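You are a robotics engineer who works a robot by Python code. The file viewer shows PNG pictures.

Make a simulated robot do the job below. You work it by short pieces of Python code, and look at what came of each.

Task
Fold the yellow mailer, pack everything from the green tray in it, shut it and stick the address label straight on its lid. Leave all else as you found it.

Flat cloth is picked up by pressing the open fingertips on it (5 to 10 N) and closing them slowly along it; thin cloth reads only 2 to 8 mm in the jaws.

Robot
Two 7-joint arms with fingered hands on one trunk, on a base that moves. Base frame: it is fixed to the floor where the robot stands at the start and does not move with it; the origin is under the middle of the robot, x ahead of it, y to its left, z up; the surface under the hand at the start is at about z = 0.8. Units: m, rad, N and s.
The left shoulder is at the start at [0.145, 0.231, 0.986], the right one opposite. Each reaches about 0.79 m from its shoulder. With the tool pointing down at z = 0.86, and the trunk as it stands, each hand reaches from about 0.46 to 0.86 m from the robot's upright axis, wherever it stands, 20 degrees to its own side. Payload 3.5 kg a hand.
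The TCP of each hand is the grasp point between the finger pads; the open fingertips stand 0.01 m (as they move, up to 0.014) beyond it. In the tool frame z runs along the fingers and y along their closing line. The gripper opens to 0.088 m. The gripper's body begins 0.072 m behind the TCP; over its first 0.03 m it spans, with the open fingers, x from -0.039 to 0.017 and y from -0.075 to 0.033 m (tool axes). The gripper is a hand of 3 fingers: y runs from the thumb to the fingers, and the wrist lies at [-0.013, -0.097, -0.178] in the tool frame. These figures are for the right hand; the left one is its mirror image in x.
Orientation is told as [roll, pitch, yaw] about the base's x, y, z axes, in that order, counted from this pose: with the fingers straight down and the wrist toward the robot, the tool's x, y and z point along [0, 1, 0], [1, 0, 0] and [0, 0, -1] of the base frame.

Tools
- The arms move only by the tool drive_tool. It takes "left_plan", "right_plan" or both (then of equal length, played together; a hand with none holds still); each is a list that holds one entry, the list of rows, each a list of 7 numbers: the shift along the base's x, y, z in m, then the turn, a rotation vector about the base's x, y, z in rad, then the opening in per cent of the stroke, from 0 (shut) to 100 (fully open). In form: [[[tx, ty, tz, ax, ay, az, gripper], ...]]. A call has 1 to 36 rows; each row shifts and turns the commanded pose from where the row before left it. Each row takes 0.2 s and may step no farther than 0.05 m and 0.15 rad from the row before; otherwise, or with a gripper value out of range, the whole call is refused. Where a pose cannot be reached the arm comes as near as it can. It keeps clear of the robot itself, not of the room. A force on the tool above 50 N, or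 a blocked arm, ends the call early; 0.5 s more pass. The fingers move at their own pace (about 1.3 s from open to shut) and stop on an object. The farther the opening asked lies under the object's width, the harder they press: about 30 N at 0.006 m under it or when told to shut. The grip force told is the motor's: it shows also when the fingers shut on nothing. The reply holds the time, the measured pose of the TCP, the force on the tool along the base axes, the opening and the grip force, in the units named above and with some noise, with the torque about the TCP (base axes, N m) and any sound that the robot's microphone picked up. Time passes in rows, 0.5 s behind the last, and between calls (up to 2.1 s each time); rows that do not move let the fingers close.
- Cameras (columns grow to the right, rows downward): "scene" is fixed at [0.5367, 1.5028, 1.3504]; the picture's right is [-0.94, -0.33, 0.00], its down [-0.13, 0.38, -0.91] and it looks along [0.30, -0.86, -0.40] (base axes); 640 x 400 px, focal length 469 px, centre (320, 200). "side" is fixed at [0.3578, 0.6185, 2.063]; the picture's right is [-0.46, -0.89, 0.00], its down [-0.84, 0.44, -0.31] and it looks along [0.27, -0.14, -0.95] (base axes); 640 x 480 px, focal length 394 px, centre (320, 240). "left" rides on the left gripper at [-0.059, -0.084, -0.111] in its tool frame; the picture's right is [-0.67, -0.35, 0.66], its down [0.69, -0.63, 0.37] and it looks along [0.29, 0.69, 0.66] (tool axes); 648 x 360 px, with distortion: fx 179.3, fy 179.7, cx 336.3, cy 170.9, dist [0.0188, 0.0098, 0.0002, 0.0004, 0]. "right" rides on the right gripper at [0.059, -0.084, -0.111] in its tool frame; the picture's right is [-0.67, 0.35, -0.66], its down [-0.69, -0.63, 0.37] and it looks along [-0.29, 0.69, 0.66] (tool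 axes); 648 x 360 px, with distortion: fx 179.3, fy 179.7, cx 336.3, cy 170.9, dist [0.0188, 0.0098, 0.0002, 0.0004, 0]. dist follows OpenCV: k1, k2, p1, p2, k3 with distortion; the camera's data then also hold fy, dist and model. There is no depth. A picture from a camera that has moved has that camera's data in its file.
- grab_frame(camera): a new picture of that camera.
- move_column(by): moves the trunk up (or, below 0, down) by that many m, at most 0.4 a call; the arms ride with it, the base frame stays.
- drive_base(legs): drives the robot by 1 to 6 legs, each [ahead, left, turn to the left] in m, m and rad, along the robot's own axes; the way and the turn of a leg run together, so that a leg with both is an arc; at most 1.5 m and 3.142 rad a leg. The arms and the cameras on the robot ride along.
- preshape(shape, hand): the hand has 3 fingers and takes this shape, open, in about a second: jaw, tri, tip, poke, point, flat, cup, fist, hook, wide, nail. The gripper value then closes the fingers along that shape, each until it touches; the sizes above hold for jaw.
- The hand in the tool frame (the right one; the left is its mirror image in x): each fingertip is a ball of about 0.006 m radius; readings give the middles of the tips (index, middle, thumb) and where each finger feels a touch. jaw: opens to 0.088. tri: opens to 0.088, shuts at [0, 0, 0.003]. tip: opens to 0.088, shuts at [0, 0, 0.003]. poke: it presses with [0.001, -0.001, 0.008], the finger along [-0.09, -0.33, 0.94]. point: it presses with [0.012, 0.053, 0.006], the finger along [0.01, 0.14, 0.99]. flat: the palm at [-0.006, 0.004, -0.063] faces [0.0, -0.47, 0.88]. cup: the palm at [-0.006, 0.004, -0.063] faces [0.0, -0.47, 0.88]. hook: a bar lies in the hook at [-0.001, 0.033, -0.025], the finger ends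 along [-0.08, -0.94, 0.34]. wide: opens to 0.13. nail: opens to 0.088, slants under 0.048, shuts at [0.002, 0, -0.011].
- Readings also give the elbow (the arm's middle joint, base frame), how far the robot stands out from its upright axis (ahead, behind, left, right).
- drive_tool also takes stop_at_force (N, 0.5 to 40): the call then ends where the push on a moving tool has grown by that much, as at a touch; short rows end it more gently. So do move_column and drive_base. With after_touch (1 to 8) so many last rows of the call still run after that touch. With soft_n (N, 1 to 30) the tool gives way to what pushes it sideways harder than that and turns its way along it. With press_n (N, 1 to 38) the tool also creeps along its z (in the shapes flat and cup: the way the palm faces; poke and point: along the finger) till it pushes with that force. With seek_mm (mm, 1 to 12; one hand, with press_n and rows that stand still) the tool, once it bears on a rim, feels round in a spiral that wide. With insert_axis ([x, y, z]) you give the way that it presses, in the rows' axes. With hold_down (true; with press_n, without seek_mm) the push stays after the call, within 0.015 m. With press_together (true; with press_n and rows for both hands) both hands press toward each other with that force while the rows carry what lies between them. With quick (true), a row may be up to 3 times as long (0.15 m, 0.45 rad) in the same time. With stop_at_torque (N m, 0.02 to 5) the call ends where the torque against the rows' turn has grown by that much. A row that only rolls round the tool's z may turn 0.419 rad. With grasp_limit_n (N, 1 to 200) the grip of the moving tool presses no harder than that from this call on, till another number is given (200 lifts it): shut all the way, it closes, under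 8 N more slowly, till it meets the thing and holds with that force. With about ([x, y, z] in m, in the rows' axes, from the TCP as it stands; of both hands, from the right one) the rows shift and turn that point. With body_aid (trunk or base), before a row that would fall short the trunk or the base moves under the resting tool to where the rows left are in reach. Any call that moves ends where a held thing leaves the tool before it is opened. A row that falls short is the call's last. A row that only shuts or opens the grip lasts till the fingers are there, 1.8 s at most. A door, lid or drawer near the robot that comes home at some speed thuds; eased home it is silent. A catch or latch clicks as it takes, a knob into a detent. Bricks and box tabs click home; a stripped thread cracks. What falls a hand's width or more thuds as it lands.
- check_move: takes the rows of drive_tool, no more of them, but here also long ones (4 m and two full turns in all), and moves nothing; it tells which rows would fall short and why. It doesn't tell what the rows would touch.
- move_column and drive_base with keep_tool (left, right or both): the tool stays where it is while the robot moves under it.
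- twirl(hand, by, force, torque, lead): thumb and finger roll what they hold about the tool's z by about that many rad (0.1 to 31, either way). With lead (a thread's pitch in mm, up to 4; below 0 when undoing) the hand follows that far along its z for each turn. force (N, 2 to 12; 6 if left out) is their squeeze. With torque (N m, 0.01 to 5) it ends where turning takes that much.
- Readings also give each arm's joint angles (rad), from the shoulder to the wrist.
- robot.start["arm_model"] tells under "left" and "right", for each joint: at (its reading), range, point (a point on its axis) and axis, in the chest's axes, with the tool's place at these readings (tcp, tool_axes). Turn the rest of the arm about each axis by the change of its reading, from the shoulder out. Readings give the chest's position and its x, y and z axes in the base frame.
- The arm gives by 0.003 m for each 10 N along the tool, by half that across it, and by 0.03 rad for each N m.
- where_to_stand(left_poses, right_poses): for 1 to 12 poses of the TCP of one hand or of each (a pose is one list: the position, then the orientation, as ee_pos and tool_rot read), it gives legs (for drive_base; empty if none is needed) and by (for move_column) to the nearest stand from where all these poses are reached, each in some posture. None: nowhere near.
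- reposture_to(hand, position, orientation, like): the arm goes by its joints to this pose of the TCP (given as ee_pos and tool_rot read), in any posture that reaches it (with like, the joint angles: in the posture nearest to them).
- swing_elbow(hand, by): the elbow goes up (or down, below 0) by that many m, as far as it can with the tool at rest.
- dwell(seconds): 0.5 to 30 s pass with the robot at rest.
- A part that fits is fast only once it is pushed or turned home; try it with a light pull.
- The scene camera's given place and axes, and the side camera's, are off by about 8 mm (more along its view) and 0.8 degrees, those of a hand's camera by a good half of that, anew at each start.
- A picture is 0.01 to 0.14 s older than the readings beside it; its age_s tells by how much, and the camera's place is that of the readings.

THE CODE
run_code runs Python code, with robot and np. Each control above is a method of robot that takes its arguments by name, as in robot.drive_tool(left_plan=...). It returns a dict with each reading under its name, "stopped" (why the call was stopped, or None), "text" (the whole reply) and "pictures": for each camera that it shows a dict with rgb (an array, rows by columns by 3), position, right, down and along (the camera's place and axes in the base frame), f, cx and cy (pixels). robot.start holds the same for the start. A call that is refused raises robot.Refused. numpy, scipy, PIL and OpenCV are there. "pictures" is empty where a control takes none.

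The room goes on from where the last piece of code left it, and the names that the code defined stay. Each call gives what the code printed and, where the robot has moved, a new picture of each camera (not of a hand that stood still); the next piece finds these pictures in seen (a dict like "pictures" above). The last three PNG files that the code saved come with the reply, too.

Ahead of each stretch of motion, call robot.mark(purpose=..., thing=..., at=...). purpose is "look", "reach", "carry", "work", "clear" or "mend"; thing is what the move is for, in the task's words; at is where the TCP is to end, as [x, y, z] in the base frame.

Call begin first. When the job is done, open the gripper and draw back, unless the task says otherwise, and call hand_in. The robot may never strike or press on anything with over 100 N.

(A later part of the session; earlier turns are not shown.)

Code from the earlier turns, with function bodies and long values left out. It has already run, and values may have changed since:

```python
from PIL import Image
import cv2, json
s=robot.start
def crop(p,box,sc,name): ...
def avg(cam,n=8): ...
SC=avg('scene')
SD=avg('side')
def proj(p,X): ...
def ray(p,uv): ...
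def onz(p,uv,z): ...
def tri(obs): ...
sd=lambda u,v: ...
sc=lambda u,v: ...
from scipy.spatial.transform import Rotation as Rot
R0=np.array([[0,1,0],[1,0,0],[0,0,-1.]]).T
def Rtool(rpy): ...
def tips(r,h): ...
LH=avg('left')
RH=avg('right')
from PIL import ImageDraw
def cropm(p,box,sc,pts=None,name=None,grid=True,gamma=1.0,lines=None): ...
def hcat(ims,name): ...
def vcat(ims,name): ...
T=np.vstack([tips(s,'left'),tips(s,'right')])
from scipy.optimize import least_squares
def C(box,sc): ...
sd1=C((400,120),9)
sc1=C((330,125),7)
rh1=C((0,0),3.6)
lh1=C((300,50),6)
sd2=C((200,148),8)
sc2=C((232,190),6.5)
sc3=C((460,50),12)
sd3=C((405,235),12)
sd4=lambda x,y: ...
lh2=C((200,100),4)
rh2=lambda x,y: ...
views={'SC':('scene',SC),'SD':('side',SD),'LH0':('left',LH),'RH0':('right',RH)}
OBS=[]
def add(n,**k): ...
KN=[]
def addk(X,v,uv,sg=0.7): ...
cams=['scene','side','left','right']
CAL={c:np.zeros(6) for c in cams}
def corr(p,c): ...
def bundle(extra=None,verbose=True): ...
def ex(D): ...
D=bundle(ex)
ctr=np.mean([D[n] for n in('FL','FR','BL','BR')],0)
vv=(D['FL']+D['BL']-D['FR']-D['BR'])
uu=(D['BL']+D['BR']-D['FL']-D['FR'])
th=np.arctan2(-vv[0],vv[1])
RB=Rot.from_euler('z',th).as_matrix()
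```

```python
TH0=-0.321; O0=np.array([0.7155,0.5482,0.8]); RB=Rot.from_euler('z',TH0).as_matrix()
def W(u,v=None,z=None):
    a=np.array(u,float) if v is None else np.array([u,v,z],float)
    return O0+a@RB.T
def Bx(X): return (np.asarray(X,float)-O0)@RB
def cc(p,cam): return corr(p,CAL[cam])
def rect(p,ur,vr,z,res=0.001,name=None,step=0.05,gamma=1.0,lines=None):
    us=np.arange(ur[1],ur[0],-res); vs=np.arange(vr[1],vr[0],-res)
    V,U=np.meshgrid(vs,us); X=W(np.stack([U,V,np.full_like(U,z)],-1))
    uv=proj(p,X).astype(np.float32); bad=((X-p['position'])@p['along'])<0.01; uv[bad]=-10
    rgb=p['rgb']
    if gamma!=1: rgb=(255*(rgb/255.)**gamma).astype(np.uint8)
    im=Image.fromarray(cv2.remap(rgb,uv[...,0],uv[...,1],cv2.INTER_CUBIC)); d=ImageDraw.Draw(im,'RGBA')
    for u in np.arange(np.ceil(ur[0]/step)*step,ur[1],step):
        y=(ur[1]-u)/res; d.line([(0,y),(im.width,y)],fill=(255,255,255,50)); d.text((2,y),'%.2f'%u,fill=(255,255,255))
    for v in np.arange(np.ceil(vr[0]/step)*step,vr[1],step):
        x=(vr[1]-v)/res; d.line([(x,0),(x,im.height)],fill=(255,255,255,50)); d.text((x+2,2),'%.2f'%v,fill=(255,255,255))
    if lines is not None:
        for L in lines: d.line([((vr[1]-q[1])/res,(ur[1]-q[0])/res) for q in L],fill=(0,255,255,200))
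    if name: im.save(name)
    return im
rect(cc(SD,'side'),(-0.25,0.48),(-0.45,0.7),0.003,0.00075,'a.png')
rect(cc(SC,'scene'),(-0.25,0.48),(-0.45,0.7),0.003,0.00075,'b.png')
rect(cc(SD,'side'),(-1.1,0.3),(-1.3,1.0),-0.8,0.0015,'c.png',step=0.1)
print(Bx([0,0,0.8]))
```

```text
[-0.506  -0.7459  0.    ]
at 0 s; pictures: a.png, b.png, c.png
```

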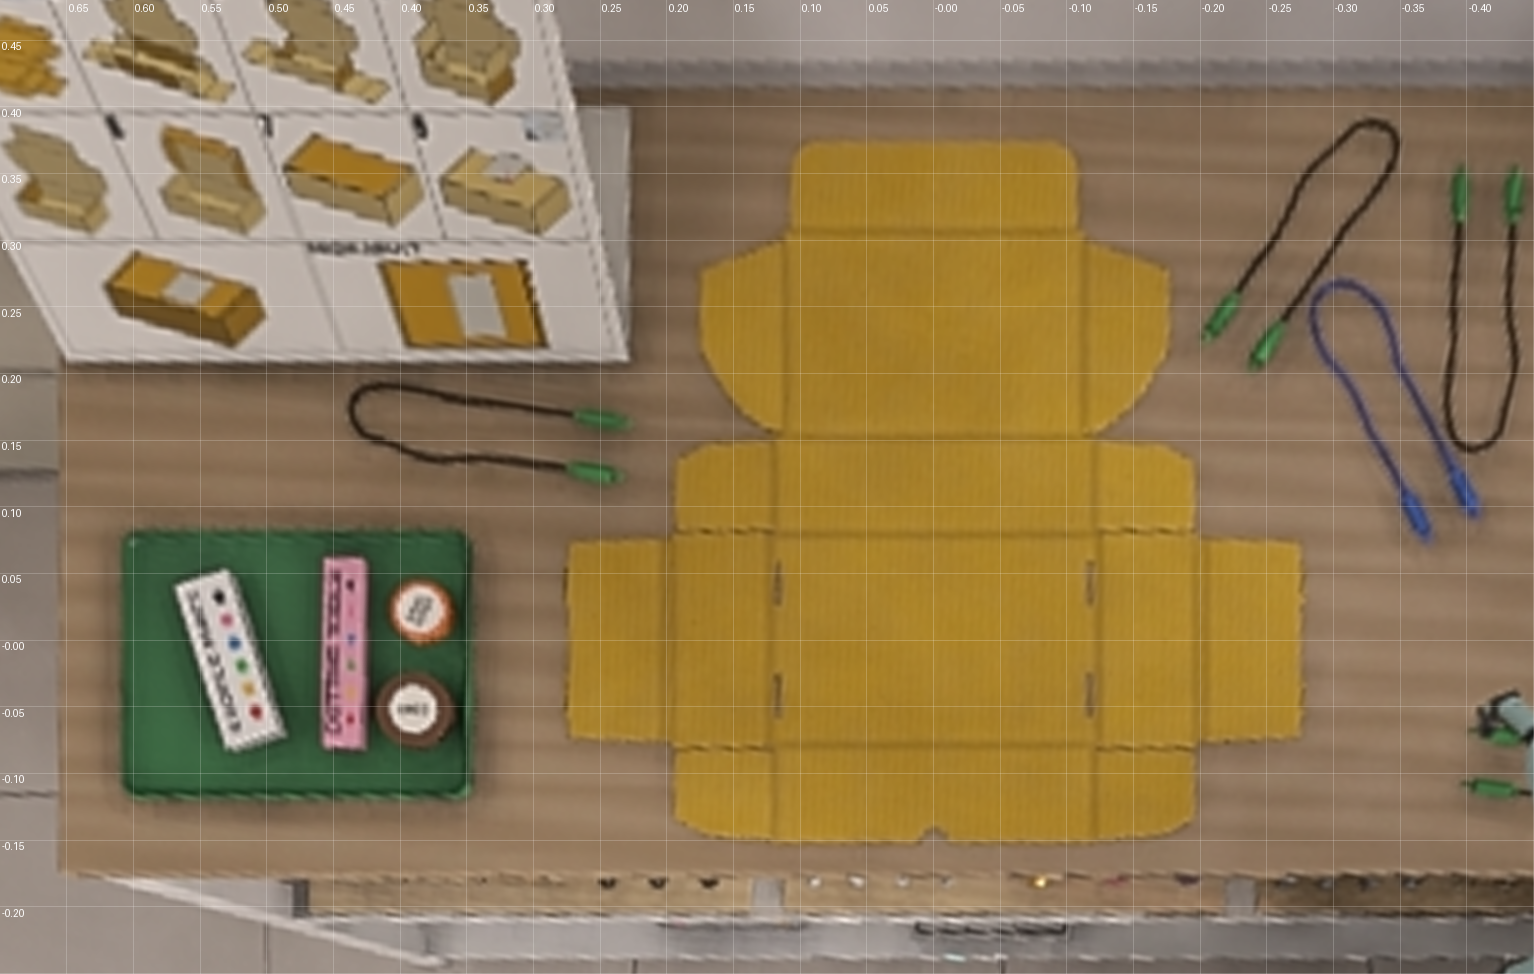

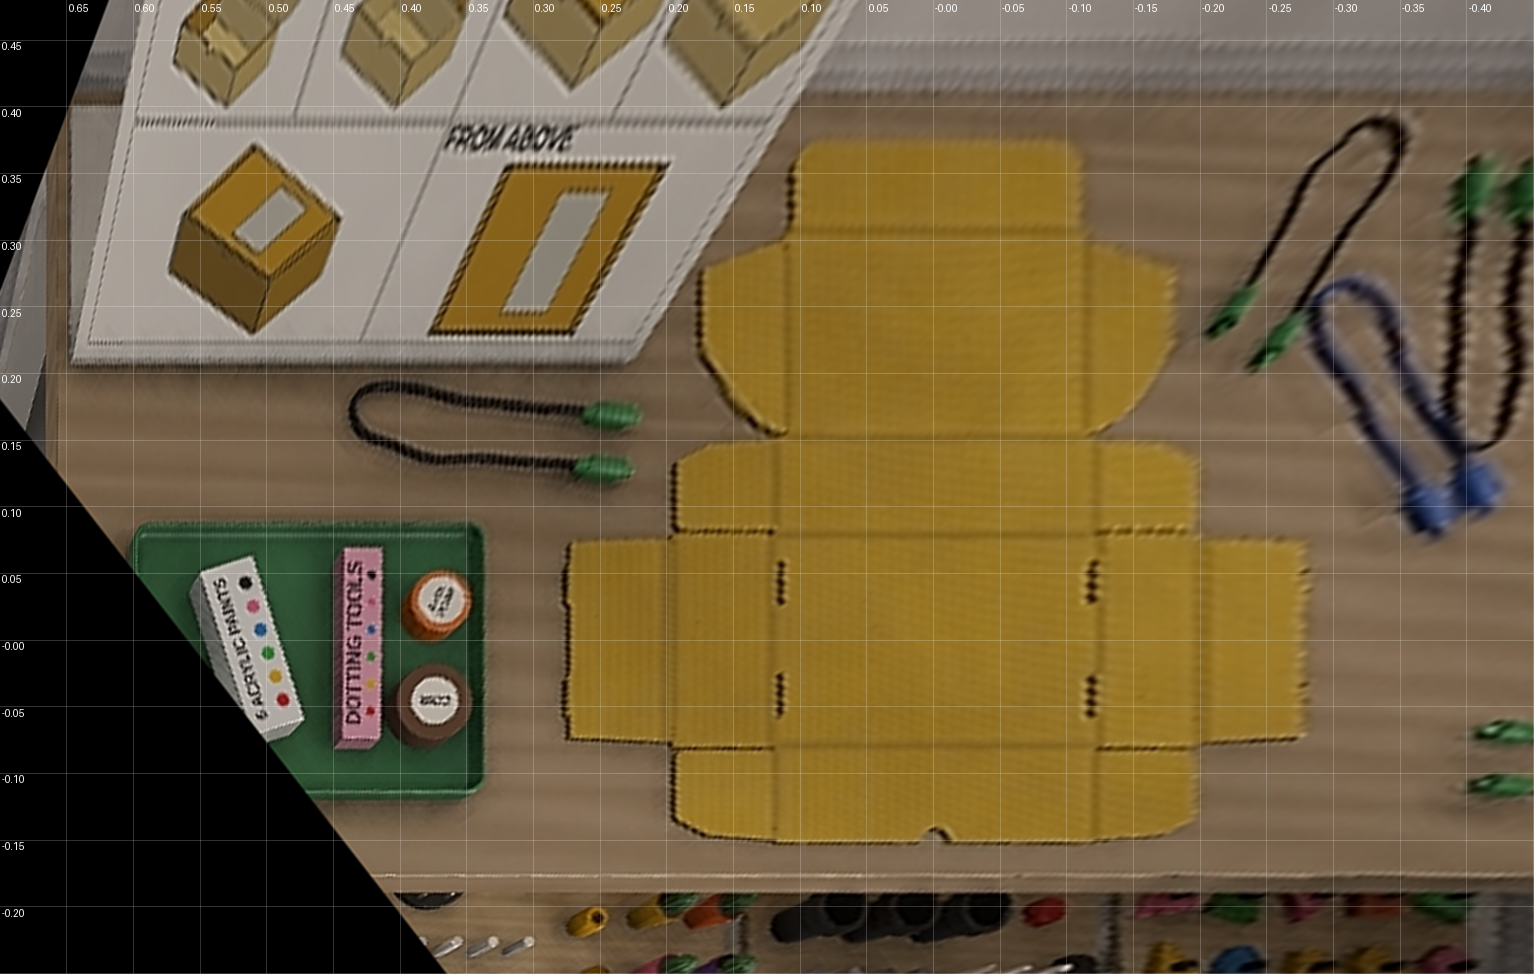

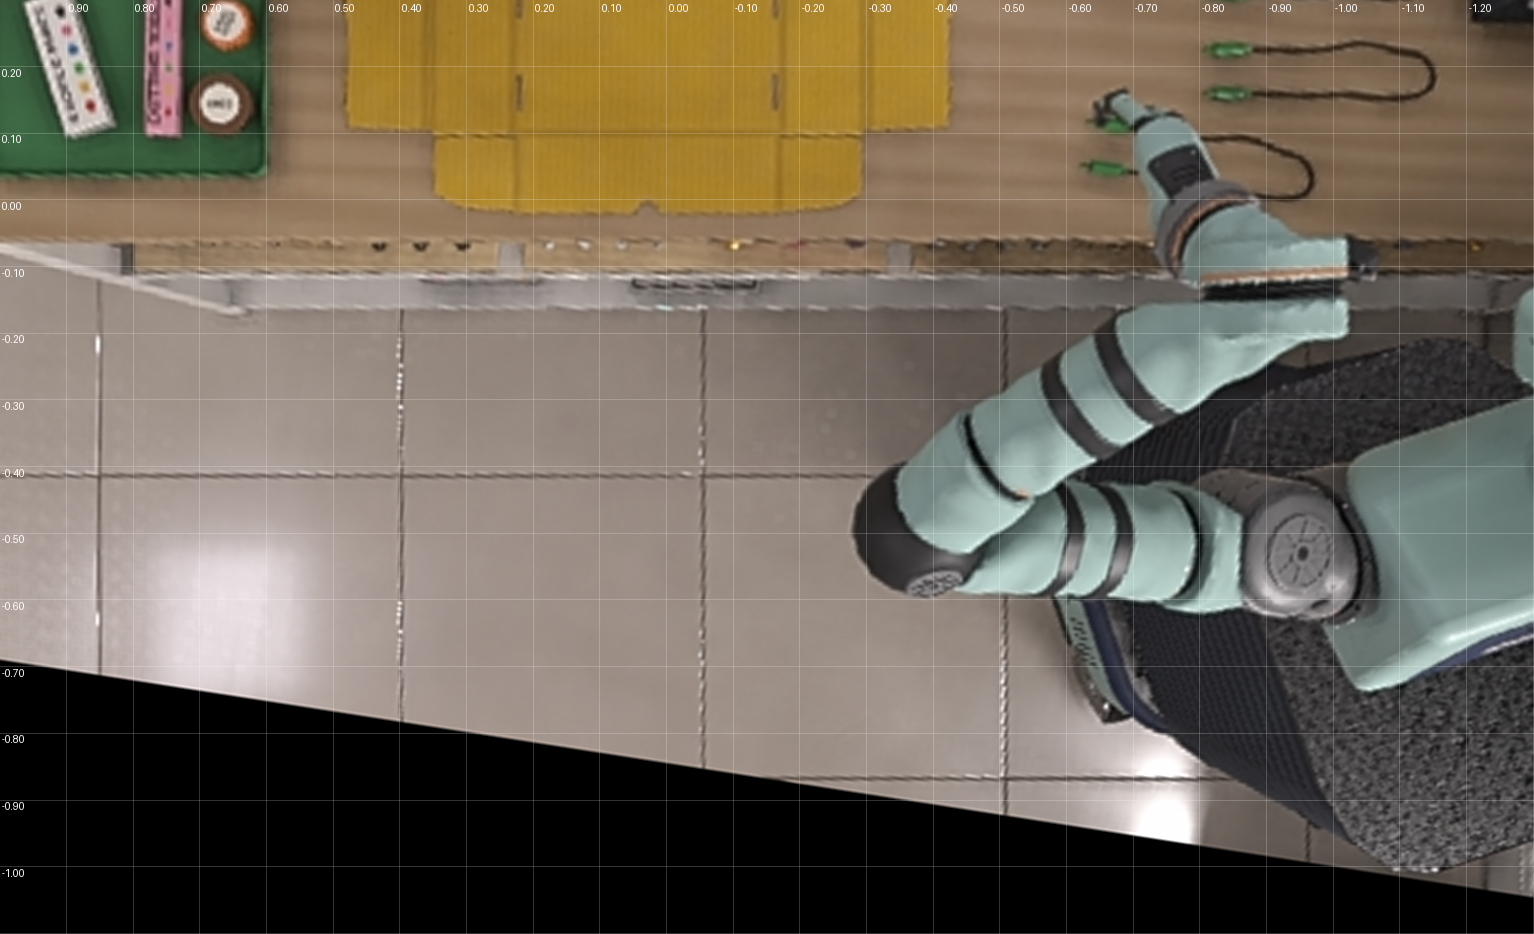

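```python
SCc=cc(SC,'scene'); SDc=cc(SD,'side')
A,_=tri([(SCc,(189.5,136.2)),(SDc,(189.6,126.8))]); B,_=tri([(SCc,(244,262)),(SDc,(216,208.2))]); Cc,_=tri([(SCc,(51,369.5)),(SDc,(91,226.3))])
print(Bx(A),Bx(B),Bx(Cc))
def card(p,name):
    a,b=np.meshgrid(np.linspace(1.02,-0.02,1500),np.linspace(1.02,-0.02,1080))
    X=B+a[...,None]*(Cc-B)+b[...,None]*(A-B); uv=proj(p,X).astype(np.float32)
    Image.fromarray(cv2.remap((255*(p['rgb']/255.)**0.8).astype(np.uint8),uv[...,0],uv[...,1],cv2.INTER_LANCZOS4)).save(name)
card(SCc,'a.png');card(SDc,'b.png')
AM=s['arm_model']
def fk(h,q,full=False):
    m=AM[h]; R=np.eye(3); t=np.zeros(3); pts=[]; axs=[]
    for i in range(7):
        a=np.array(m['axis'][i]); a/=np.linalg.norm(a); p=np.array(m['point'][i])
        pts.append(R@p+t); axs.append(R@a)
        Ri=cv2.Rodrigues(a*(q[i]-m['at'][i]))[0]
        t=R@(p-Ri@p)+t; R=R@Ri
    Rt=R@np.array(m['tool_axes']).T; x=R@np.array(m['tcp'])+t
    return (x,Rt,np.array(pts),np.array(axs)) if full else (x,Rt)
for h in('left','right'):
    x,Rt,pts,axs=fk(h,s[h+'_joint angles'],True); CA=np.array(s['chest axes']).T; cp=np.array(s['chest position'])
    print(cp+CA@x, '\n',cp+pts@CA.T, '\n',(pts-x)@Rt,'\n',axs@Rt)
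import inspect
print([m for m in dir(robot) if not m.startswith('_')])
```

```text
[0.358  0.2273 0.2652] [0.2098 0.2277 0.0026] [0.2074 0.6476 0.0057]
[0.4294 0.27   1.0984] 
 [[0.1181 0.1746 0.9647]
 [0.1444 0.2329 0.9857]
 [0.1717 0.3147 1.0131]
 [0.2481 0.4932 1.0999]
 [0.2843 0.4375 1.1689]
 [0.332  0.2823 1.276 ]
 [0.3653 0.2824 1.2322]] 
 [[-0.0951 -0.3119  0.1327]
 [-0.0368 -0.2854  0.1118]
 [ 0.045  -0.258   0.0846]
 [ 0.2235 -0.181  -0.0018]
 [ 0.1678 -0.1447 -0.0707]
 [ 0.0127 -0.0969 -0.1779]
 [ 0.0127 -0.0637 -0.134 ]] 
 [[-0.9555 -0.1108  0.2736]
 [-0.2481 -0.2003 -0.9478]
 [-0.904  -0.3037  0.3008]
 [-0.1064  0.8415  0.5297]
 [ 0.7975 -0.246   0.5509]
 [ 0.2644 -0.9596  0.0968]
 [-0.     -0.6019 -0.7986]]
[ 0.5077 -0.1271  1.0759] 
 [[ 0.118  -0.1714  0.9647]
 [ 0.1433 -0.2289  0.9893]
 [ 0.2025 -0.285   1.0281]
 [ 0.3514 -0.394   1.134 ]
 [ 0.3849 -0.3191  1.1837]
 [ 0.4104 -0.1395  1.2535]
 [ 0.4436 -0.1395  1.2097]] 
 [[-0.0451 -0.3899  0.1103]
 [-0.1026 -0.3644  0.0858]
 [-0.1586 -0.305   0.0472]
 [-0.2673 -0.1556 -0.0583]
 [-0.1923 -0.1222 -0.1079]
 [-0.0127 -0.0969 -0.1778]
 [-0.0127 -0.0637 -0.1339]] 
 [[-0.9552  0.1115 -0.274 ]
 [-0.2132  0.3832  0.8987]
 [-0.62    0.6579 -0.4276]
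 [-0.1916 -0.6554 -0.7306]
 [ 0.9241  0.1303 -0.3592]
 [ 0.3854  0.9203 -0.0672]
 [-0.0001  0.6018  0.7986]]
['Refused', 'start']
at 0 s; pictures: a.png, b.png
```

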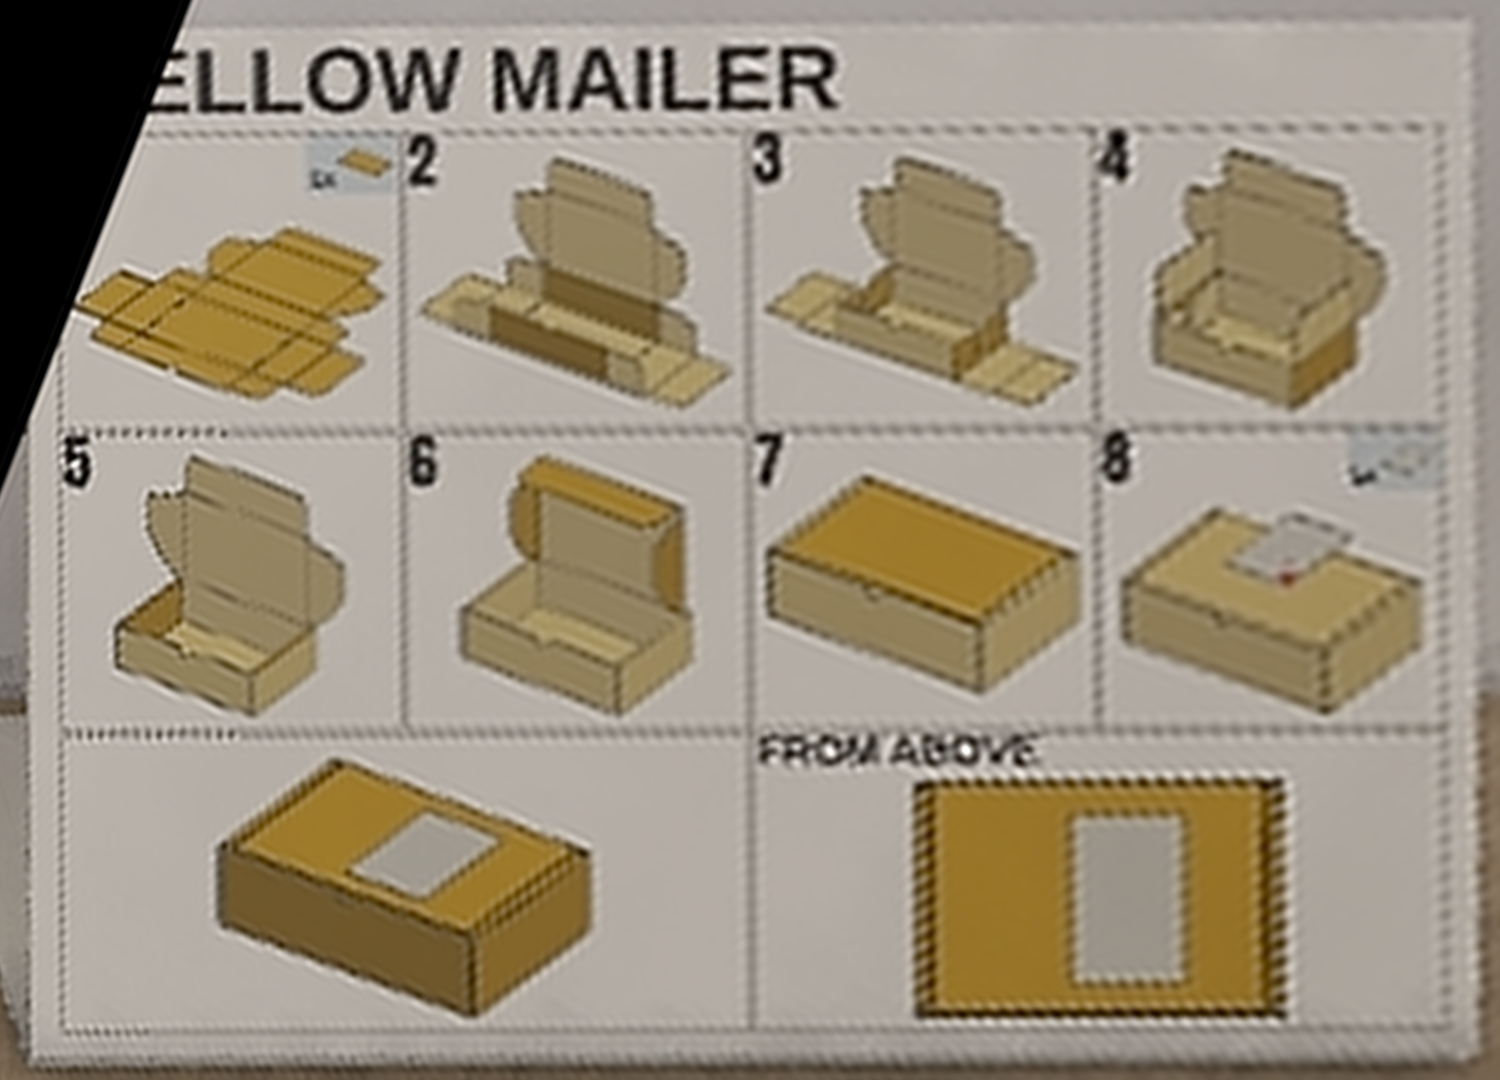

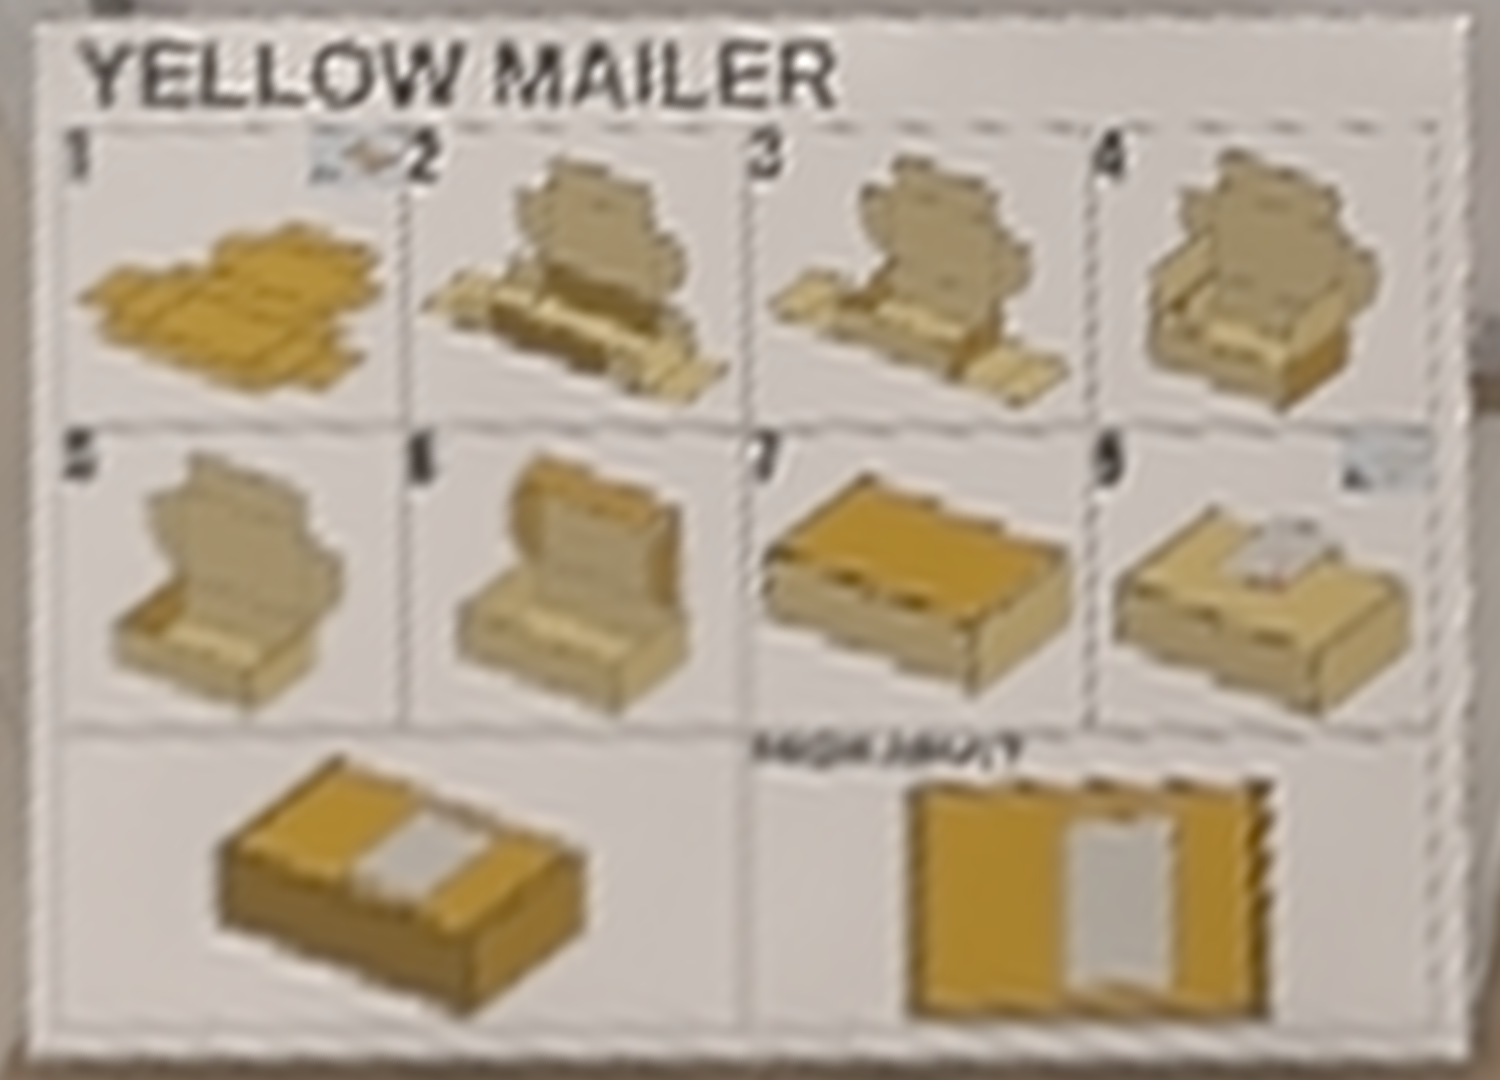

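```python
RNG=np.array(AM['left']['range'])
def ik(h,x,R,q0,iters=60,bias=None):
    q=np.array(q0,float)
    for it in range(iters):
        xc,Rc,pts,axs=fk(h,q,True)
        e=np.concatenate([x-xc,0.3*cv2.Rodrigues(R@Rc.T)[0].ravel()])
        J=np.vstack([np.cross(axs,xc-pts).T,0.3*axs.T])
        Jp=J.T@np.linalg.inv(J@J.T+1e-4*np.eye(6))
        dq=Jp@e
        if bias is not None and it<iters-10: dq+=(np.eye(7)-Jp@J)@(0.2*(bias-q))
        n=np.abs(dq).max()
        if n>0.4: dq*=0.4/n
        q=np.clip(q+dq,RNG[:,0]+0.02,RNG[:,1]-0.02)
        if np.linalg.norm(e)<2e-4 and (bias is None or it>8): break
    return q,np.linalg.norm(e)
def Rh(yaw=0,tilt=0,roll=0):
    # tool rotation in the mailer frame: yaw (deg, left +), tilt (deg, fingers swing forward), roll (deg about hand's forward axis)
    return Rot.from_euler('z',yaw,degrees=True).as_matrix()@Rot.from_euler('x',roll,degrees=True).as_matrix()@Rot.from_euler('y',-tilt,degrees=True).as_matrix()@R0
def chest(ur,vr=0,cx=0.082,cz=0.178,pitch=0.381):
    return np.array([ur+cx,vr,cz]),Rot.from_euler('y',pitch).as_matrix()
def test(h,p,R,ch,q0=None):
    cp,CA=ch; q0=AM[h]['at'] if q0 is None else q0
    q,e=ik(h,CA.T@(np.array(p)-cp),CA.T@R,q0)
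    pts=fk(h,q,True)[2]@CA.T+cp
    return q,e,pts
poses=[('hold',(0,-0.05,0.005),Rh(20)),('front',(-0.14,-0.03,0.02),Rh(0,30)),('front30',(-0.14,-0.03,0.02),Rh(30,30)),('side',(0,-0.26,0.02),Rh(90,25)),('side60',(0,-0.26,0.02),Rh(60,25)),('sideup',(0,-0.12,0.13),Rh(90,25)),('pinch',(0,-0.118,0.03),Rh(90,0)),('bear',(0.115,-0.19,0.02),Rh(90,25)),('dust',(0.25,-0.18,0.02),Rh(70,25)),('lidtop',(0.15,0,0.27),Rh(20,20)),('tuck',(0.37,-0.05,0.01),Rh(10,0))]
for ur in(-0.52,-0.6,-0.68):
  for nm,ch in(('now',chest(ur)),('up',chest(ur,0,0.0,0.3,0.0))):
    print(ur,nm)
    for n,p,R in poses:
        q,e,pts=test('right',p,R,ch); print('  ',n,'OK ' if e<1e-3 else 'FAIL %.3f'%e,q.round(2),'elbow',pts[3].round(2))
```

```text
-0.52 now
   hold OK  [ 1.58  0.92 -1.01  2.17  1.48 -1.81  1.76] elbow [-0.12 -0.38  0.14]
   front FAIL 0.180 [ 2.95  0.11 -2.06  2.49  1.63 -1.71  2.98] elbow [-0.23 -0.07  0.4 ]
   front30 FAIL 0.182 [ 1.34  0.9  -1.23  2.49  0.82 -2.22  2.18] elbow [-0.14 -0.39  0.07]
   side OK  [ 0.8   1.16 -0.11  1.64  2.72 -1.72 -0.61] elbow [-0.26 -0.49  0.06]
   side60 OK  [ 0.44  1.42  0.    2.    2.32 -0.9  -0.52] elbow [-0.33 -0.53  0.11]
   sideup OK  [ 1.2   0.96 -0.21  1.82  2.47 -1.63 -0.1 ] elbow [-0.17 -0.43  0.08]
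   pinch OK  [ 1.27  0.95 -0.49  1.86  2.24 -1.79  0.04] elbow [-0.15 -0.41  0.08]
   bear OK  [ 1.26  0.86 -0.33  1.15  2.55 -1.83 -0.61] elbow [-0.15 -0.4   0.07]
   dust FAIL 0.006 [ 1.78  0.57 -0.28  0.08  2.17 -1.65 -1.01] elbow [-0.08 -0.28  0.17]
   lidtop OK  [ 1.99  0.66 -0.71  1.44  1.45 -1.78  1.26] elbow [-0.08 -0.28  0.24]
   tuck FAIL 0.096 [ 1.94  0.19 -1.01  0.05  1.37 -1.03  0.43] elbow [-0.09 -0.14  0.17]
-0.52 up
   hold OK  [ 1.09  0.67 -1.23  1.73  1.06 -1.31  1.41] elbow [-0.2  -0.35  0.21]
   front OK  [ 1.12  0.46 -1.72  2.23  0.93 -2.57  2.98] elbow [-0.2  -0.3   0.19]
   front30 OK  [ 0.98  0.82 -1.64  2.34  0.1  -1.47  2.07] elbow [-0.24 -0.4   0.2 ]
   side OK  [ 0.75  0.84 -0.6   1.    2.69 -1.73 -1.06] elbow [-0.27 -0.43  0.18]
   side60 OK  [ 0.55  1.12 -0.72  1.52  2.44 -0.81 -1.  ] elbow [-0.34 -0.49  0.2 ]
   sideup OK  [ 0.87  0.77 -0.57  1.39  2.44 -1.48 -0.65] elbow [-0.24 -0.4   0.19]
   pinch OK  [ 0.95  0.7  -0.82  1.37  2.08 -1.49 -0.51] elbow [-0.22 -0.38  0.19]
   bear FAIL 0.049 [ 1.08  0.6  -0.94  0.54  2.81 -1.68 -1.19] elbow [-0.2  -0.34  0.21]
   dust FAIL 0.129 [ 1.19  0.38 -0.86  0.16  2.71 -1.4  -1.26] elbow [-0.18 -0.27  0.22]
   lidtop OK  [ 1.48  0.5  -0.91  1.22  1.18 -1.26  1.04] elbow [-0.16 -0.27  0.32]
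   tuck FAIL 0.258 [ 1.25  0.25 -1.51  0.45  1.64 -0.85  0.64] elbow [-0.18 -0.22  0.21]
-0.6 now
   hold OK  [ 1.54  0.82 -0.92  1.85  1.42 -1.71  1.45] elbow [-0.19 -0.36  0.12]
   front FAIL 0.108 [ 2.26  0.61 -1.83  2.48  1.57 -2.43  2.98] elbow [-0.17 -0.24  0.28]
   front30 FAIL 0.053 [ 1.31  0.95 -1.05  2.49  0.71 -1.73  1.82] elbow [-0.23 -0.41  0.08]
   side OK  [ 1.12  1.02 -0.27  1.23  2.71 -1.9  -0.62] elbow [-0.27 -0.44  0.07]
   side60 OK  [ 0.81  1.2  -0.18  1.69  2.25 -1.14 -0.45] elbow [-0.34 -0.49  0.07]
   sideup OK  [ 1.38  0.84 -0.29  1.42  2.48 -1.77 -0.24] elbow [-0.21 -0.38  0.1 ]
   pinch OK  [ 1.41  0.81 -0.52  1.46  2.24 -1.9  -0.13] elbow [-0.2  -0.37  0.09]
   bear FAIL 0.015 [ 1.75  0.6  -0.28  0.12  2.41 -2.13 -0.93] elbow [-0.16 -0.29  0.17]
   dust FAIL 0.094 [ 1.75  0.54 -0.33  0.17  2.19 -1.59 -0.99] elbow [-0.16 -0.27  0.16]
   lidtop OK  [ 2.06  0.51 -0.66  0.98  1.3  -1.54  0.89] elbow [-0.16 -0.23  0.24]
   tuck FAIL 0.176 [ 1.83  0.46 -1.38  0.57  1.6  -0.97  0.7 ] elbow [-0.16 -0.23  0.15]
-0.6 up
   hold OK  [ 1.14  0.54 -1.17  1.33  1.14 -1.15  1.09] elbow [-0.27 -0.31  0.22]
   front OK  [ 1.39  0.5  -1.85  2.04  0.81 -2.07  2.85] elbow [-0.25 -0.28  0.27]
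   front30 OK  [ 0.94  0.82 -1.42  2.11  0.13 -1.14  1.83] elbow [-0.32 -0.4   0.19]
   side FAIL 0.034 [ 1.17  0.52 -0.79  0.05  2.84 -2.09 -1.24] elbow [-0.26 -0.31  0.23]
   side60 OK  [ 0.76  0.88 -0.69  1.07  2.45 -1.06 -1.02] elbow [-0.35 -0.43  0.18]
   sideup OK  [ 1.12  0.56 -0.58  0.79  2.51 -1.71 -0.82] elbow [-0.27 -0.33  0.23]
   pinch OK  [ 1.15  0.46 -0.77  0.73  2.13 -1.62 -0.79] elbow [-0.26 -0.29  0.22]
   bear FAIL 0.130 [ 1.11  0.52 -0.85  0.45  2.77 -1.76 -1.14] elbow [-0.27 -0.31  0.21]
   dust FAIL 0.231 [ 1.24  0.28 -0.55  0.05  2.43 -1.52 -1.23] elbow [-0.25 -0.24  0.24]
   lidtop OK  [ 1.68  0.19 -0.83  0.36  1.3  -0.93  0.41] elbow [-0.25 -0.17  0.35]
   tuck FAIL 0.363 [ 1.21  0.28 -1.54  0.45  1.71 -0.85  0.61] elbow [-0.26 -0.23  0.2 ]
-0.68 now
   hold OK  [ 1.57  0.68 -0.84  1.47  1.37 -1.6   1.13] elbow [-0.26 -0.32  0.11]
   front OK  [ 1.81  0.77 -1.45  2.27  1.15 -2.28  2.67] elbow [-0.25 -0.32  0.17]
   front30 OK  [ 1.29  0.95 -0.93  2.33  0.69 -1.4   1.55] elbow [-0.31 -0.41  0.07]
   side OK  [ 1.54  0.8  -0.37  0.47  2.67 -2.19 -0.78] elbow [-0.27 -0.36  0.13]
   side60 OK  [ 1.11  1.01 -0.27  1.29  2.23 -1.33 -0.52] elbow [-0.35 -0.44  0.07]
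   sideup OK  [ 1.64  0.69 -0.33  0.85  2.47 -1.96 -0.43] elbow [-0.25 -0.32  0.14]
   pinch OK  [ 1.62  0.63 -0.52  0.9   2.18 -1.98 -0.39] elbow [-0.25 -0.3   0.13]
   bear FAIL 0.088 [ 1.61  0.48  0.67  0.45  1.5  -2.22 -0.8 ] elbow [-0.25 -0.29  0.12]
   dust FAIL 0.169 [ 1.81  0.49  0.13  0.05  1.68 -1.6  -1.03] elbow [-0.24 -0.26  0.18]
   lidtop FAIL 0.027 [ 2.19  0.45 -0.98  0.56  1.47 -1.17  0.6 ] elbow [-0.25 -0.2   0.27]
   tuck FAIL 0.257 [ 1.79  0.43 -1.32  0.51  1.36 -0.97  0.73] elbow [-0.24 -0.22  0.14]
-0.68 up
   hold OK  [ 1.26  0.28 -1.09  0.68  1.3  -0.96  0.6 ] elbow [-0.34 -0.23  0.23]
   front OK  [ 1.28  0.54 -1.66  1.79  0.59 -1.71  2.46] elbow [-0.34 -0.3   0.24]
   front30 OK  [ 0.93  0.74 -1.28  1.82  0.19 -0.86  1.59] elbow [-0.39 -0.39  0.18]
   side FAIL 0.117 [ 1.08  0.63 -0.88  0.45  2.82 -1.9  -1.13] elbow [-0.36 -0.35  0.22]
   side60 FAIL 0.022 [ 1.05  0.64 -0.86  0.45  2.69 -1.26 -1.2 ] elbow [-0.37 -0.35  0.21]
   sideup FAIL 0.065 [ 1.41  0.34 -0.7   0.05  2.69 -1.92 -1.05] elbow [-0.32 -0.24  0.29]
   pinch FAIL 0.063 [ 1.38  0.22 -0.49  0.05  1.89 -1.68 -1.11] elbow [-0.33 -0.21  0.28]
   bear FAIL 0.216 [ 1.24  0.36 -0.71  0.1   2.69 -1.92 -1.18] elbow [-0.33 -0.26  0.24]
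   dust FAIL 0.307 [ 1.06  0.37 -0.57  0.52  2.33 -1.36 -1.04] elbow [-0.35 -0.28  0.19]
   lidtop FAIL 0.122 [ 1.61  0.27 -1.33  0.45  1.66 -0.79  0.44] elbow [-0.33 -0.19  0.33]
   tuck FAIL 0.462 [ 1.18  0.33 -1.57  0.49  1.84 -0.85  0.57] elbow [-0.35 -0.25  0.2 ]
at 0 s; pictures: none, as the robot has not moved
```

```python
robot.mark(purpose="reach",thing="yellow mailer",at=[round(float(a),3) for a in W(-0.14,-0.05,0.02)])
r=robot.preshape(shape='nail',hand='right'); print(r['text'])
RH=avg('right',4); S2=avg('scene',4)
vcat([cropm(RH,(240,120,440,320),4,None,gamma=0.7),cropm(S2,(460,50,540,110),10,None,gamma=0.7)],'a.png')
def rpy(R): return Rot.from_matrix(R@R0.T).as_euler('xyz')
def pose(p,R): return [round(float(a),4) for a in list(W(p))+list(rpy(RB@R))]
for nm,L in {'front':[((-0.14,-0.06,0.01),Rh(20,15))],'side':[((0,-0.26,0.02),Rh(90,20))],'both':[((-0.14,-0.06,0.01),Rh(30,15)),((0,-0.26,0.02),Rh(80,20)),((0.2,-0.17,0.02),Rh(60,20))]}.items():
    rp=[pose(*a) for a in L]; lp=[pose((0,0.06,0.005),Rh(-60))]
    try:
        o=robot.where_to_stand(left_poses=lp,right_poses=rp); print(nm,o['text'])
    except Exception as e: print(nm,e)
```

```text
time_s: 0.9
left_ee_pos: [0.4347, 0.269, 1.0956]
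left_tool_rot: [0.0, 0.002, 0.001]
left_contact_force: [0.3, -0.3, 0.7]
left_wrist_torque: [0.0, 0.02, -0.02]
left_gripper_width: 0.088
left_finger_force: 0.1
left_shape: jaw
left_fingertips: [[-0.0048, 0.0486, 0.0027], [0.0095, 0.0503, 0.0029], [0.0005, -0.0502, 0.001]]
left_joint angles: [2.138, 1.669, -0.7, 2.068, 2.704, -2.379, 1.88]
left_elbow: [0.2499, 0.4918, 1.0953]
right_ee_pos: [0.5139, -0.1276, 1.0743]
right_tool_rot: [-0.003, 0.003, -0.001]
right_contact_force: [1.1, -0.1, 0.0]
right_wrist_torque: [-0.01, -0.03, 0.03]
right_gripper_width: 0.0882
right_finger_force: 0.0
right_shape: nail
right_fingertips: [[-0.0006, 0.0486, 0.0024], [-0.0079, -0.0033, -0.0361], [-0.0003, -0.0501, 0.0011]]
right_joint angles: [2.332, 1.199, -1.049, 1.911, 2.384, -2.229, 2.032]
right_elbow: [0.3501, -0.3949, 1.1355]
trunk travel left (down, up): [-0.075, 0.38]
robot x, y, heading: [0.0034, -0.0008, -0.003]
stands out: [0.569, 0.244, 0.561, 0.462]
chest position: [0.0852, 0.0021, 0.9779]
chest axes: [[0.9282, -0.0002, -0.3721], [0.0, 1.0, -0.0005], [0.3721, 0.0005, 0.9282]]
front legs: [[0.075, 0.45, 0.0], [0.0, 0.0, -0.262]]
by: 0.0
side legs: [[0.15, 0.375, 0.0]]
by: 0.0
both legs: [[0.15, 0.45, 0.0]]
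by: 0.0
at 1 s; pictures: scene, side, a.png
```

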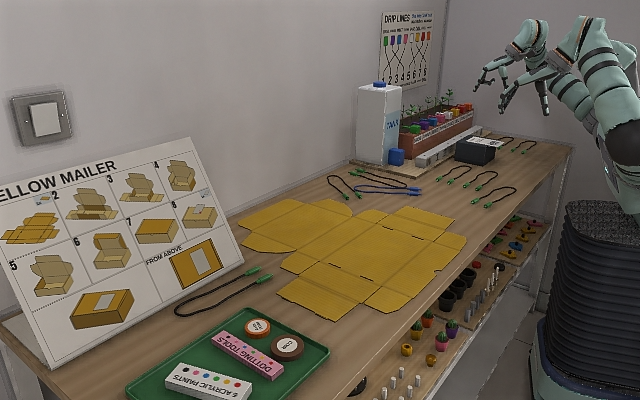

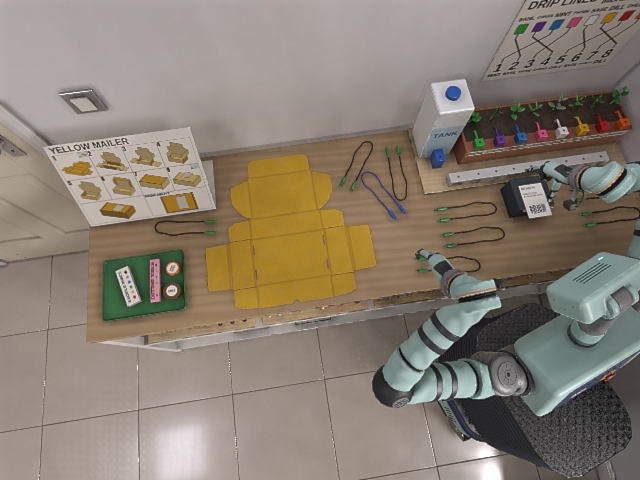

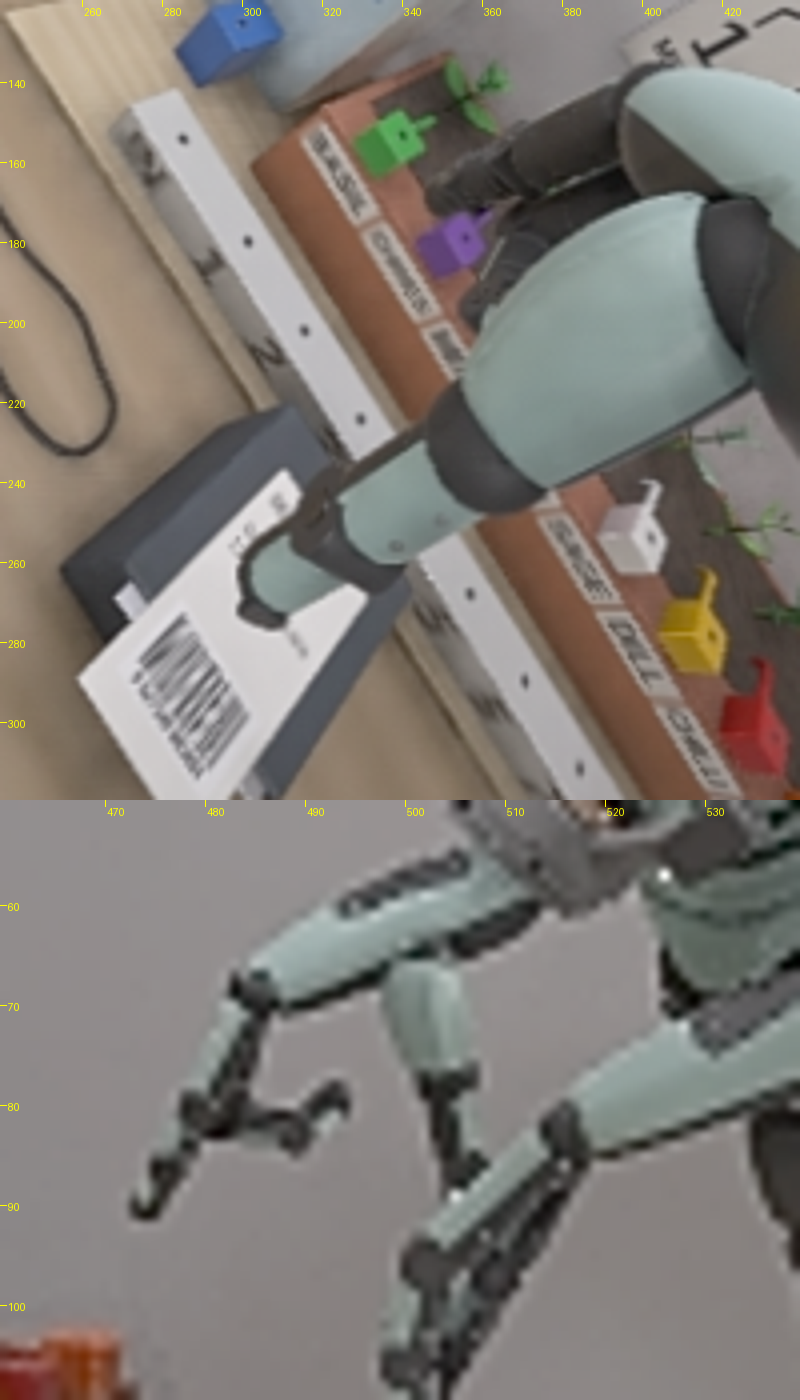

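```python
ST={'r':r}
def upd(r):
    ST['r']=r; return r
def cur(h,r=None):
    r=r or ST['r']; return Bx(r[h+'_ee_pos']), RB.T@Rtool(r[h+'_tool_rot'])
def ytr(R):
    a=Rot.from_matrix(R@R0.T).as_euler('yxz',degrees=True); return np.array([a[2],-a[0],a[1]])
def show(r=None,hs=('left','right')):
    r=r or ST['r']
    print('t',r['time_s'],'stopped:',r['stopped'], '| base',Bx([*r['robot x, y, heading'][:2],0.8])[:2],round(r['robot x, y, heading'][2]-TH0,3),'chest z',r['chest position'][2],r['trunk travel left (down, up)'])
    for h in hs:
        p,R=cur(h,r); print(' ',h,r[h+'_shape'],'p',p,'ytr',ytr(R).round(1),'F',(np.array(r[h+'_contact_force'])@RB).round(1),'w',r[h+'_gripper_width'],'gf',r[h+'_finger_force'],'elbow',Bx(r[h+'_elbow']).round(2),'q',np.round(r[h+'_joint angles'],2))
        print('     tips',Bx(tips(r,h)).round(4).tolist())
    known=('time_s','left_ee_pos','left_tool_rot','left_contact_force','left_wrist_torque','left_gripper_width','left_finger_force','left_shape','left_fingertips','left_joint angles','left_elbow')
    known=known+tuple(k.replace('left','right') for k in known)+('trunk travel','robot x','stands out','chest ')
    for l in r['text'].split('\n'):
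        if not l.startswith(known): print('  >>',l)
def mark(purpose,thing,p): robot.mark(purpose=purpose,thing=thing,at=[round(float(a),3) for a in W(p)])
def leg_to(u,v,dh=0):
    x,y,hd=ST['r']['robot x, y, heading']; T_=W(u,v,0)[:2]-np.array([x,y]); th=TH0+dh-hd
    d=np.array([[np.cos(hd),np.sin(hd)],[-np.sin(hd),np.cos(hd)]])@T_
    M=np.eye(2) if abs(th)<1e-4 else np.array([[np.sin(th)/th,-(1-np.cos(th))/th],[(1-np.cos(th))/th,np.sin(th)/th]])
    a=np.linalg.solve(M,d); return [float(a[0]),float(a[1]),float(th)]
lg=leg_to(-0.63,0.0); print(lg)
r=upd(robot.drive_base(legs=[lg])); show()
```

```text
[-0.0078595761820788, 0.7596130928544798, -0.318]
t 5.1 stopped: None | base [-0.6425  0.0005] 0.024 chest z 0.9794 [-0.075, 0.38]
  left jaw p [-0.2121  0.2782  0.2961] ytr [ 1.1 -0.   0. ] F [ 0.9 -0.3 -0.5] w 0.088 gf 0.1 elbow [-0.4  0.5  0.3] q [ 2.14  1.67 -0.7   2.07  2.7  -2.38  1.88]
     tips [[-0.1634, 0.2743, 0.2934], [-0.162, 0.2886, 0.2932], [-0.2623, 0.2777, 0.2951]]
  right nail p [-0.127  -0.1167  0.2742] ytr [ 1.  -0.1  0. ] F [-0.4  0.2  0.6] w 0.0882 gf 0.0 elbow [-0.28 -0.38  0.34] q [ 2.33  1.2  -1.05  1.91  2.38 -2.23  2.03]
     tips [[-0.0784, -0.1164, 0.2718], [-0.1299, -0.1248, 0.3141], [-0.177, -0.1179, 0.2732]]
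at 5 s; pictures: scene, right, left, side
```

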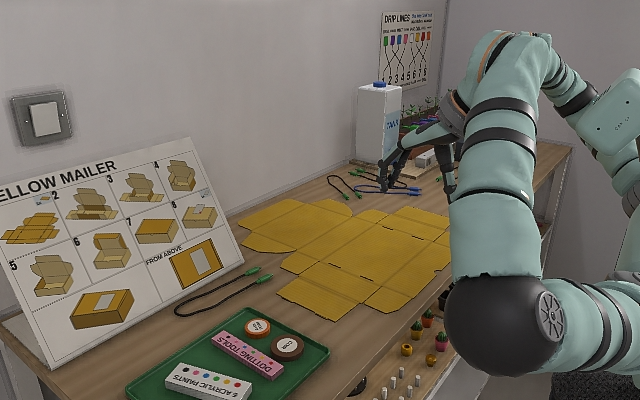

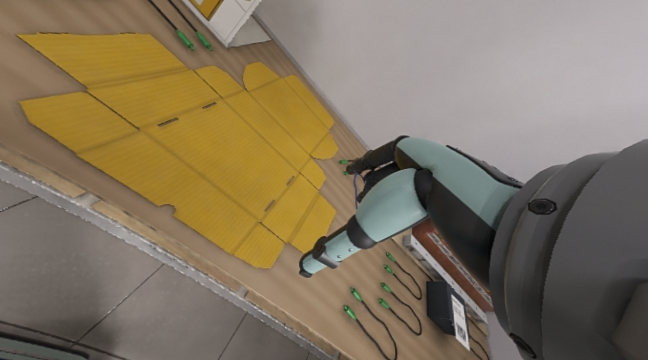

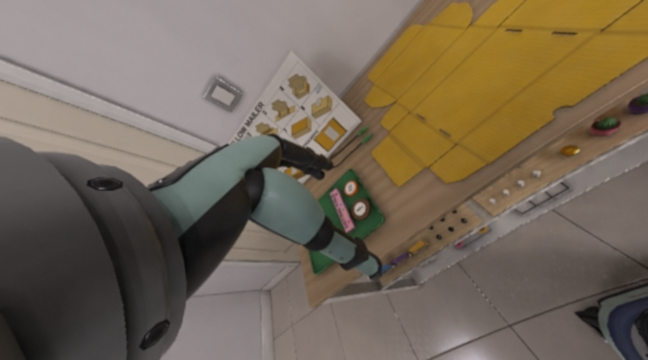

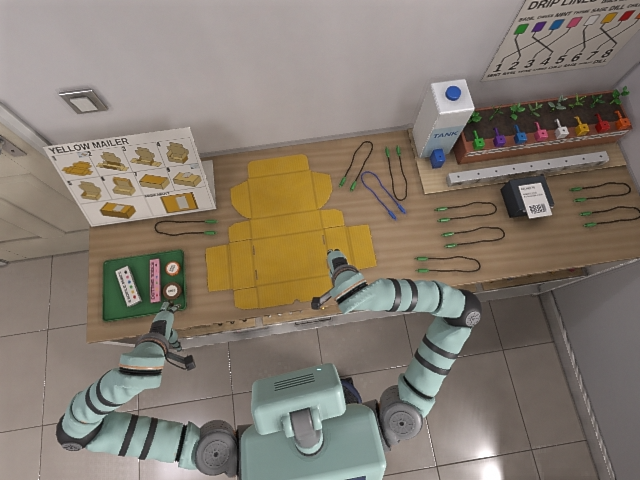

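```python
BOX=dict(du=0,dv=0,yaw=0,F=0,B=0,lid=0,tuck=0,dL=0,dR=0,eFL=0,eFR=0,eBL=0,eBR=0,oL=0,sL=0,iL=0,oR=0,sR=0,iR=0)
ZT=0.003
def hinge(p,ax,deg):
    R=Rot.from_rotvec(np.array(ax,float)*np.radians(deg)).as_matrix(); p=np.array(p,float); M=np.eye(4); M[:3,:3]=R; M[:3,3]=p-R@p; return M
def boxmodel(b=None,**kw):
    b=dict(BOX if b is None else b); b.update(kw); zh=ZT-0.0015
    M0=hinge((0,0,0),(0,0,1),b['yaw']); M0[:3,3]+=[b['du'],b['dv'],0]
    out={}
    def put(n,M,pts):
        P_=np.array([[*q,ZT,1] for q in pts]); P_=np.vstack([P_,P_[:1]]); out[n]=(P_@M.T)[:,:3]
    put('base',M0,[(-.0805,.1225),(.0805,.1225),(.0805,-.1225),(-.0805,-.1225)])
    MF=M0@hinge((-.0805,0,zh),(0,1,0),b['F']); put('F',MF,[(-.0805,.1205),(-.151,.1205),(-.151,.012),(-.140,0),(-.151,-.012),(-.151,-.1205),(-.0805,-.1205)])
    MB=M0@hinge((.0805,0,zh),(0,-1,0),b['B']); put('B',MB,[(.0805,.1205),(.153,.1205),(.153,-.1205),(.0805,-.1205)])
    ML=MB@hinge((.153,0,zh),(0,-1,0),b['lid']); put('lid',ML,[(.153,.1115),(.307,.1115),(.307,-.1115),(.153,-.1115)])
    MT=ML@hinge((.307,0,zh),(0,-1,0),b['tuck']); put('tuck',MT,[(.307,.108),(.358,.107),(.370,.102),(.375,.09),(.375,-.09),(.370,-.102),(.358,-.107),(.307,-.108)])
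    for S,g in(('L',1),('R',-1)):
        Md=ML@hinge((0,g*.1115,zh),(g,0,0),b['d'+S]); put('d'+S,Md,[(.156,g*.1115),(.158,g*.122),(.172,g*.143),(.215,g*.172),(.24,g*.176),(.277,g*.176),(.300,g*.1115)])
        for E,k,M in(('F',-1,MF),('B',1,MB)):
            Me=M@hinge((0,g*.1205,zh),(g,0,0),b['e'+E+S]); put('e'+E+S,Me,[(k*.0825,g*.1205),(k*.0825,g*.1945),(k*.134,g*.1945),(k*.146,g*.172),(k*.149,g*.1205)])
        Mo=M0@hinge((0,g*.1225,zh),(g,0,0),b['o'+S]); put('o'+S,Mo,[(-.0795,g*.1225),(-.0795,g*.196),(.0795,g*.196),(.0795,g*.1225)])
        Ms=Mo@hinge((0,g*.196,zh),(g,0,0),b['s'+S]); put('s'+S,Ms,[(-.076,g*.196),(-.076,g*.203),(.076,g*.203),(.076,g*.196)])
        Mi=Ms@hinge((0,g*.203,zh),(g,0,0),b['i'+S]); put('i'+S,Mi,[(-.076,g*.203),(-.0735,g*.2735),(.0735,g*.2735),(.076,g*.203)])
        for k in(-1,1): put('slot%s%d'%(S,k),M0,[(k*.026,g*.1168),(k*.058,g*.1168)])
    return out
def blines(**kw): return [W(L) for L in boxmodel(**kw).values()]
def snap(cams_=('scene','side','left','right'),n=4):
    global V
    V={c:avg(c,n) for c in cams_}; return V
def ov(c,box=None,sc=2.4,name=None,gamma=0.85,model=True,pts=None,**kw):
    p=cc(V[c],c); box=box or (0,0,p['rgb'].shape[1],p['rgb'].shape[0])
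    return cropm(p,box,sc,pts,name,gamma=gamma,lines=blines(**kw) if model else None)
snap()
ov('right',(0,0,380,300),4,'a.png'); ov('left',(340,0,648,220),4.8,'b.png'); ov('side',(130,140,400,380),5,'c.png',pts=np.vstack([tips(r,'left'),tips(r,'right')]))
```

```text
at 5 s; pictures: a.png, b.png, c.png
```

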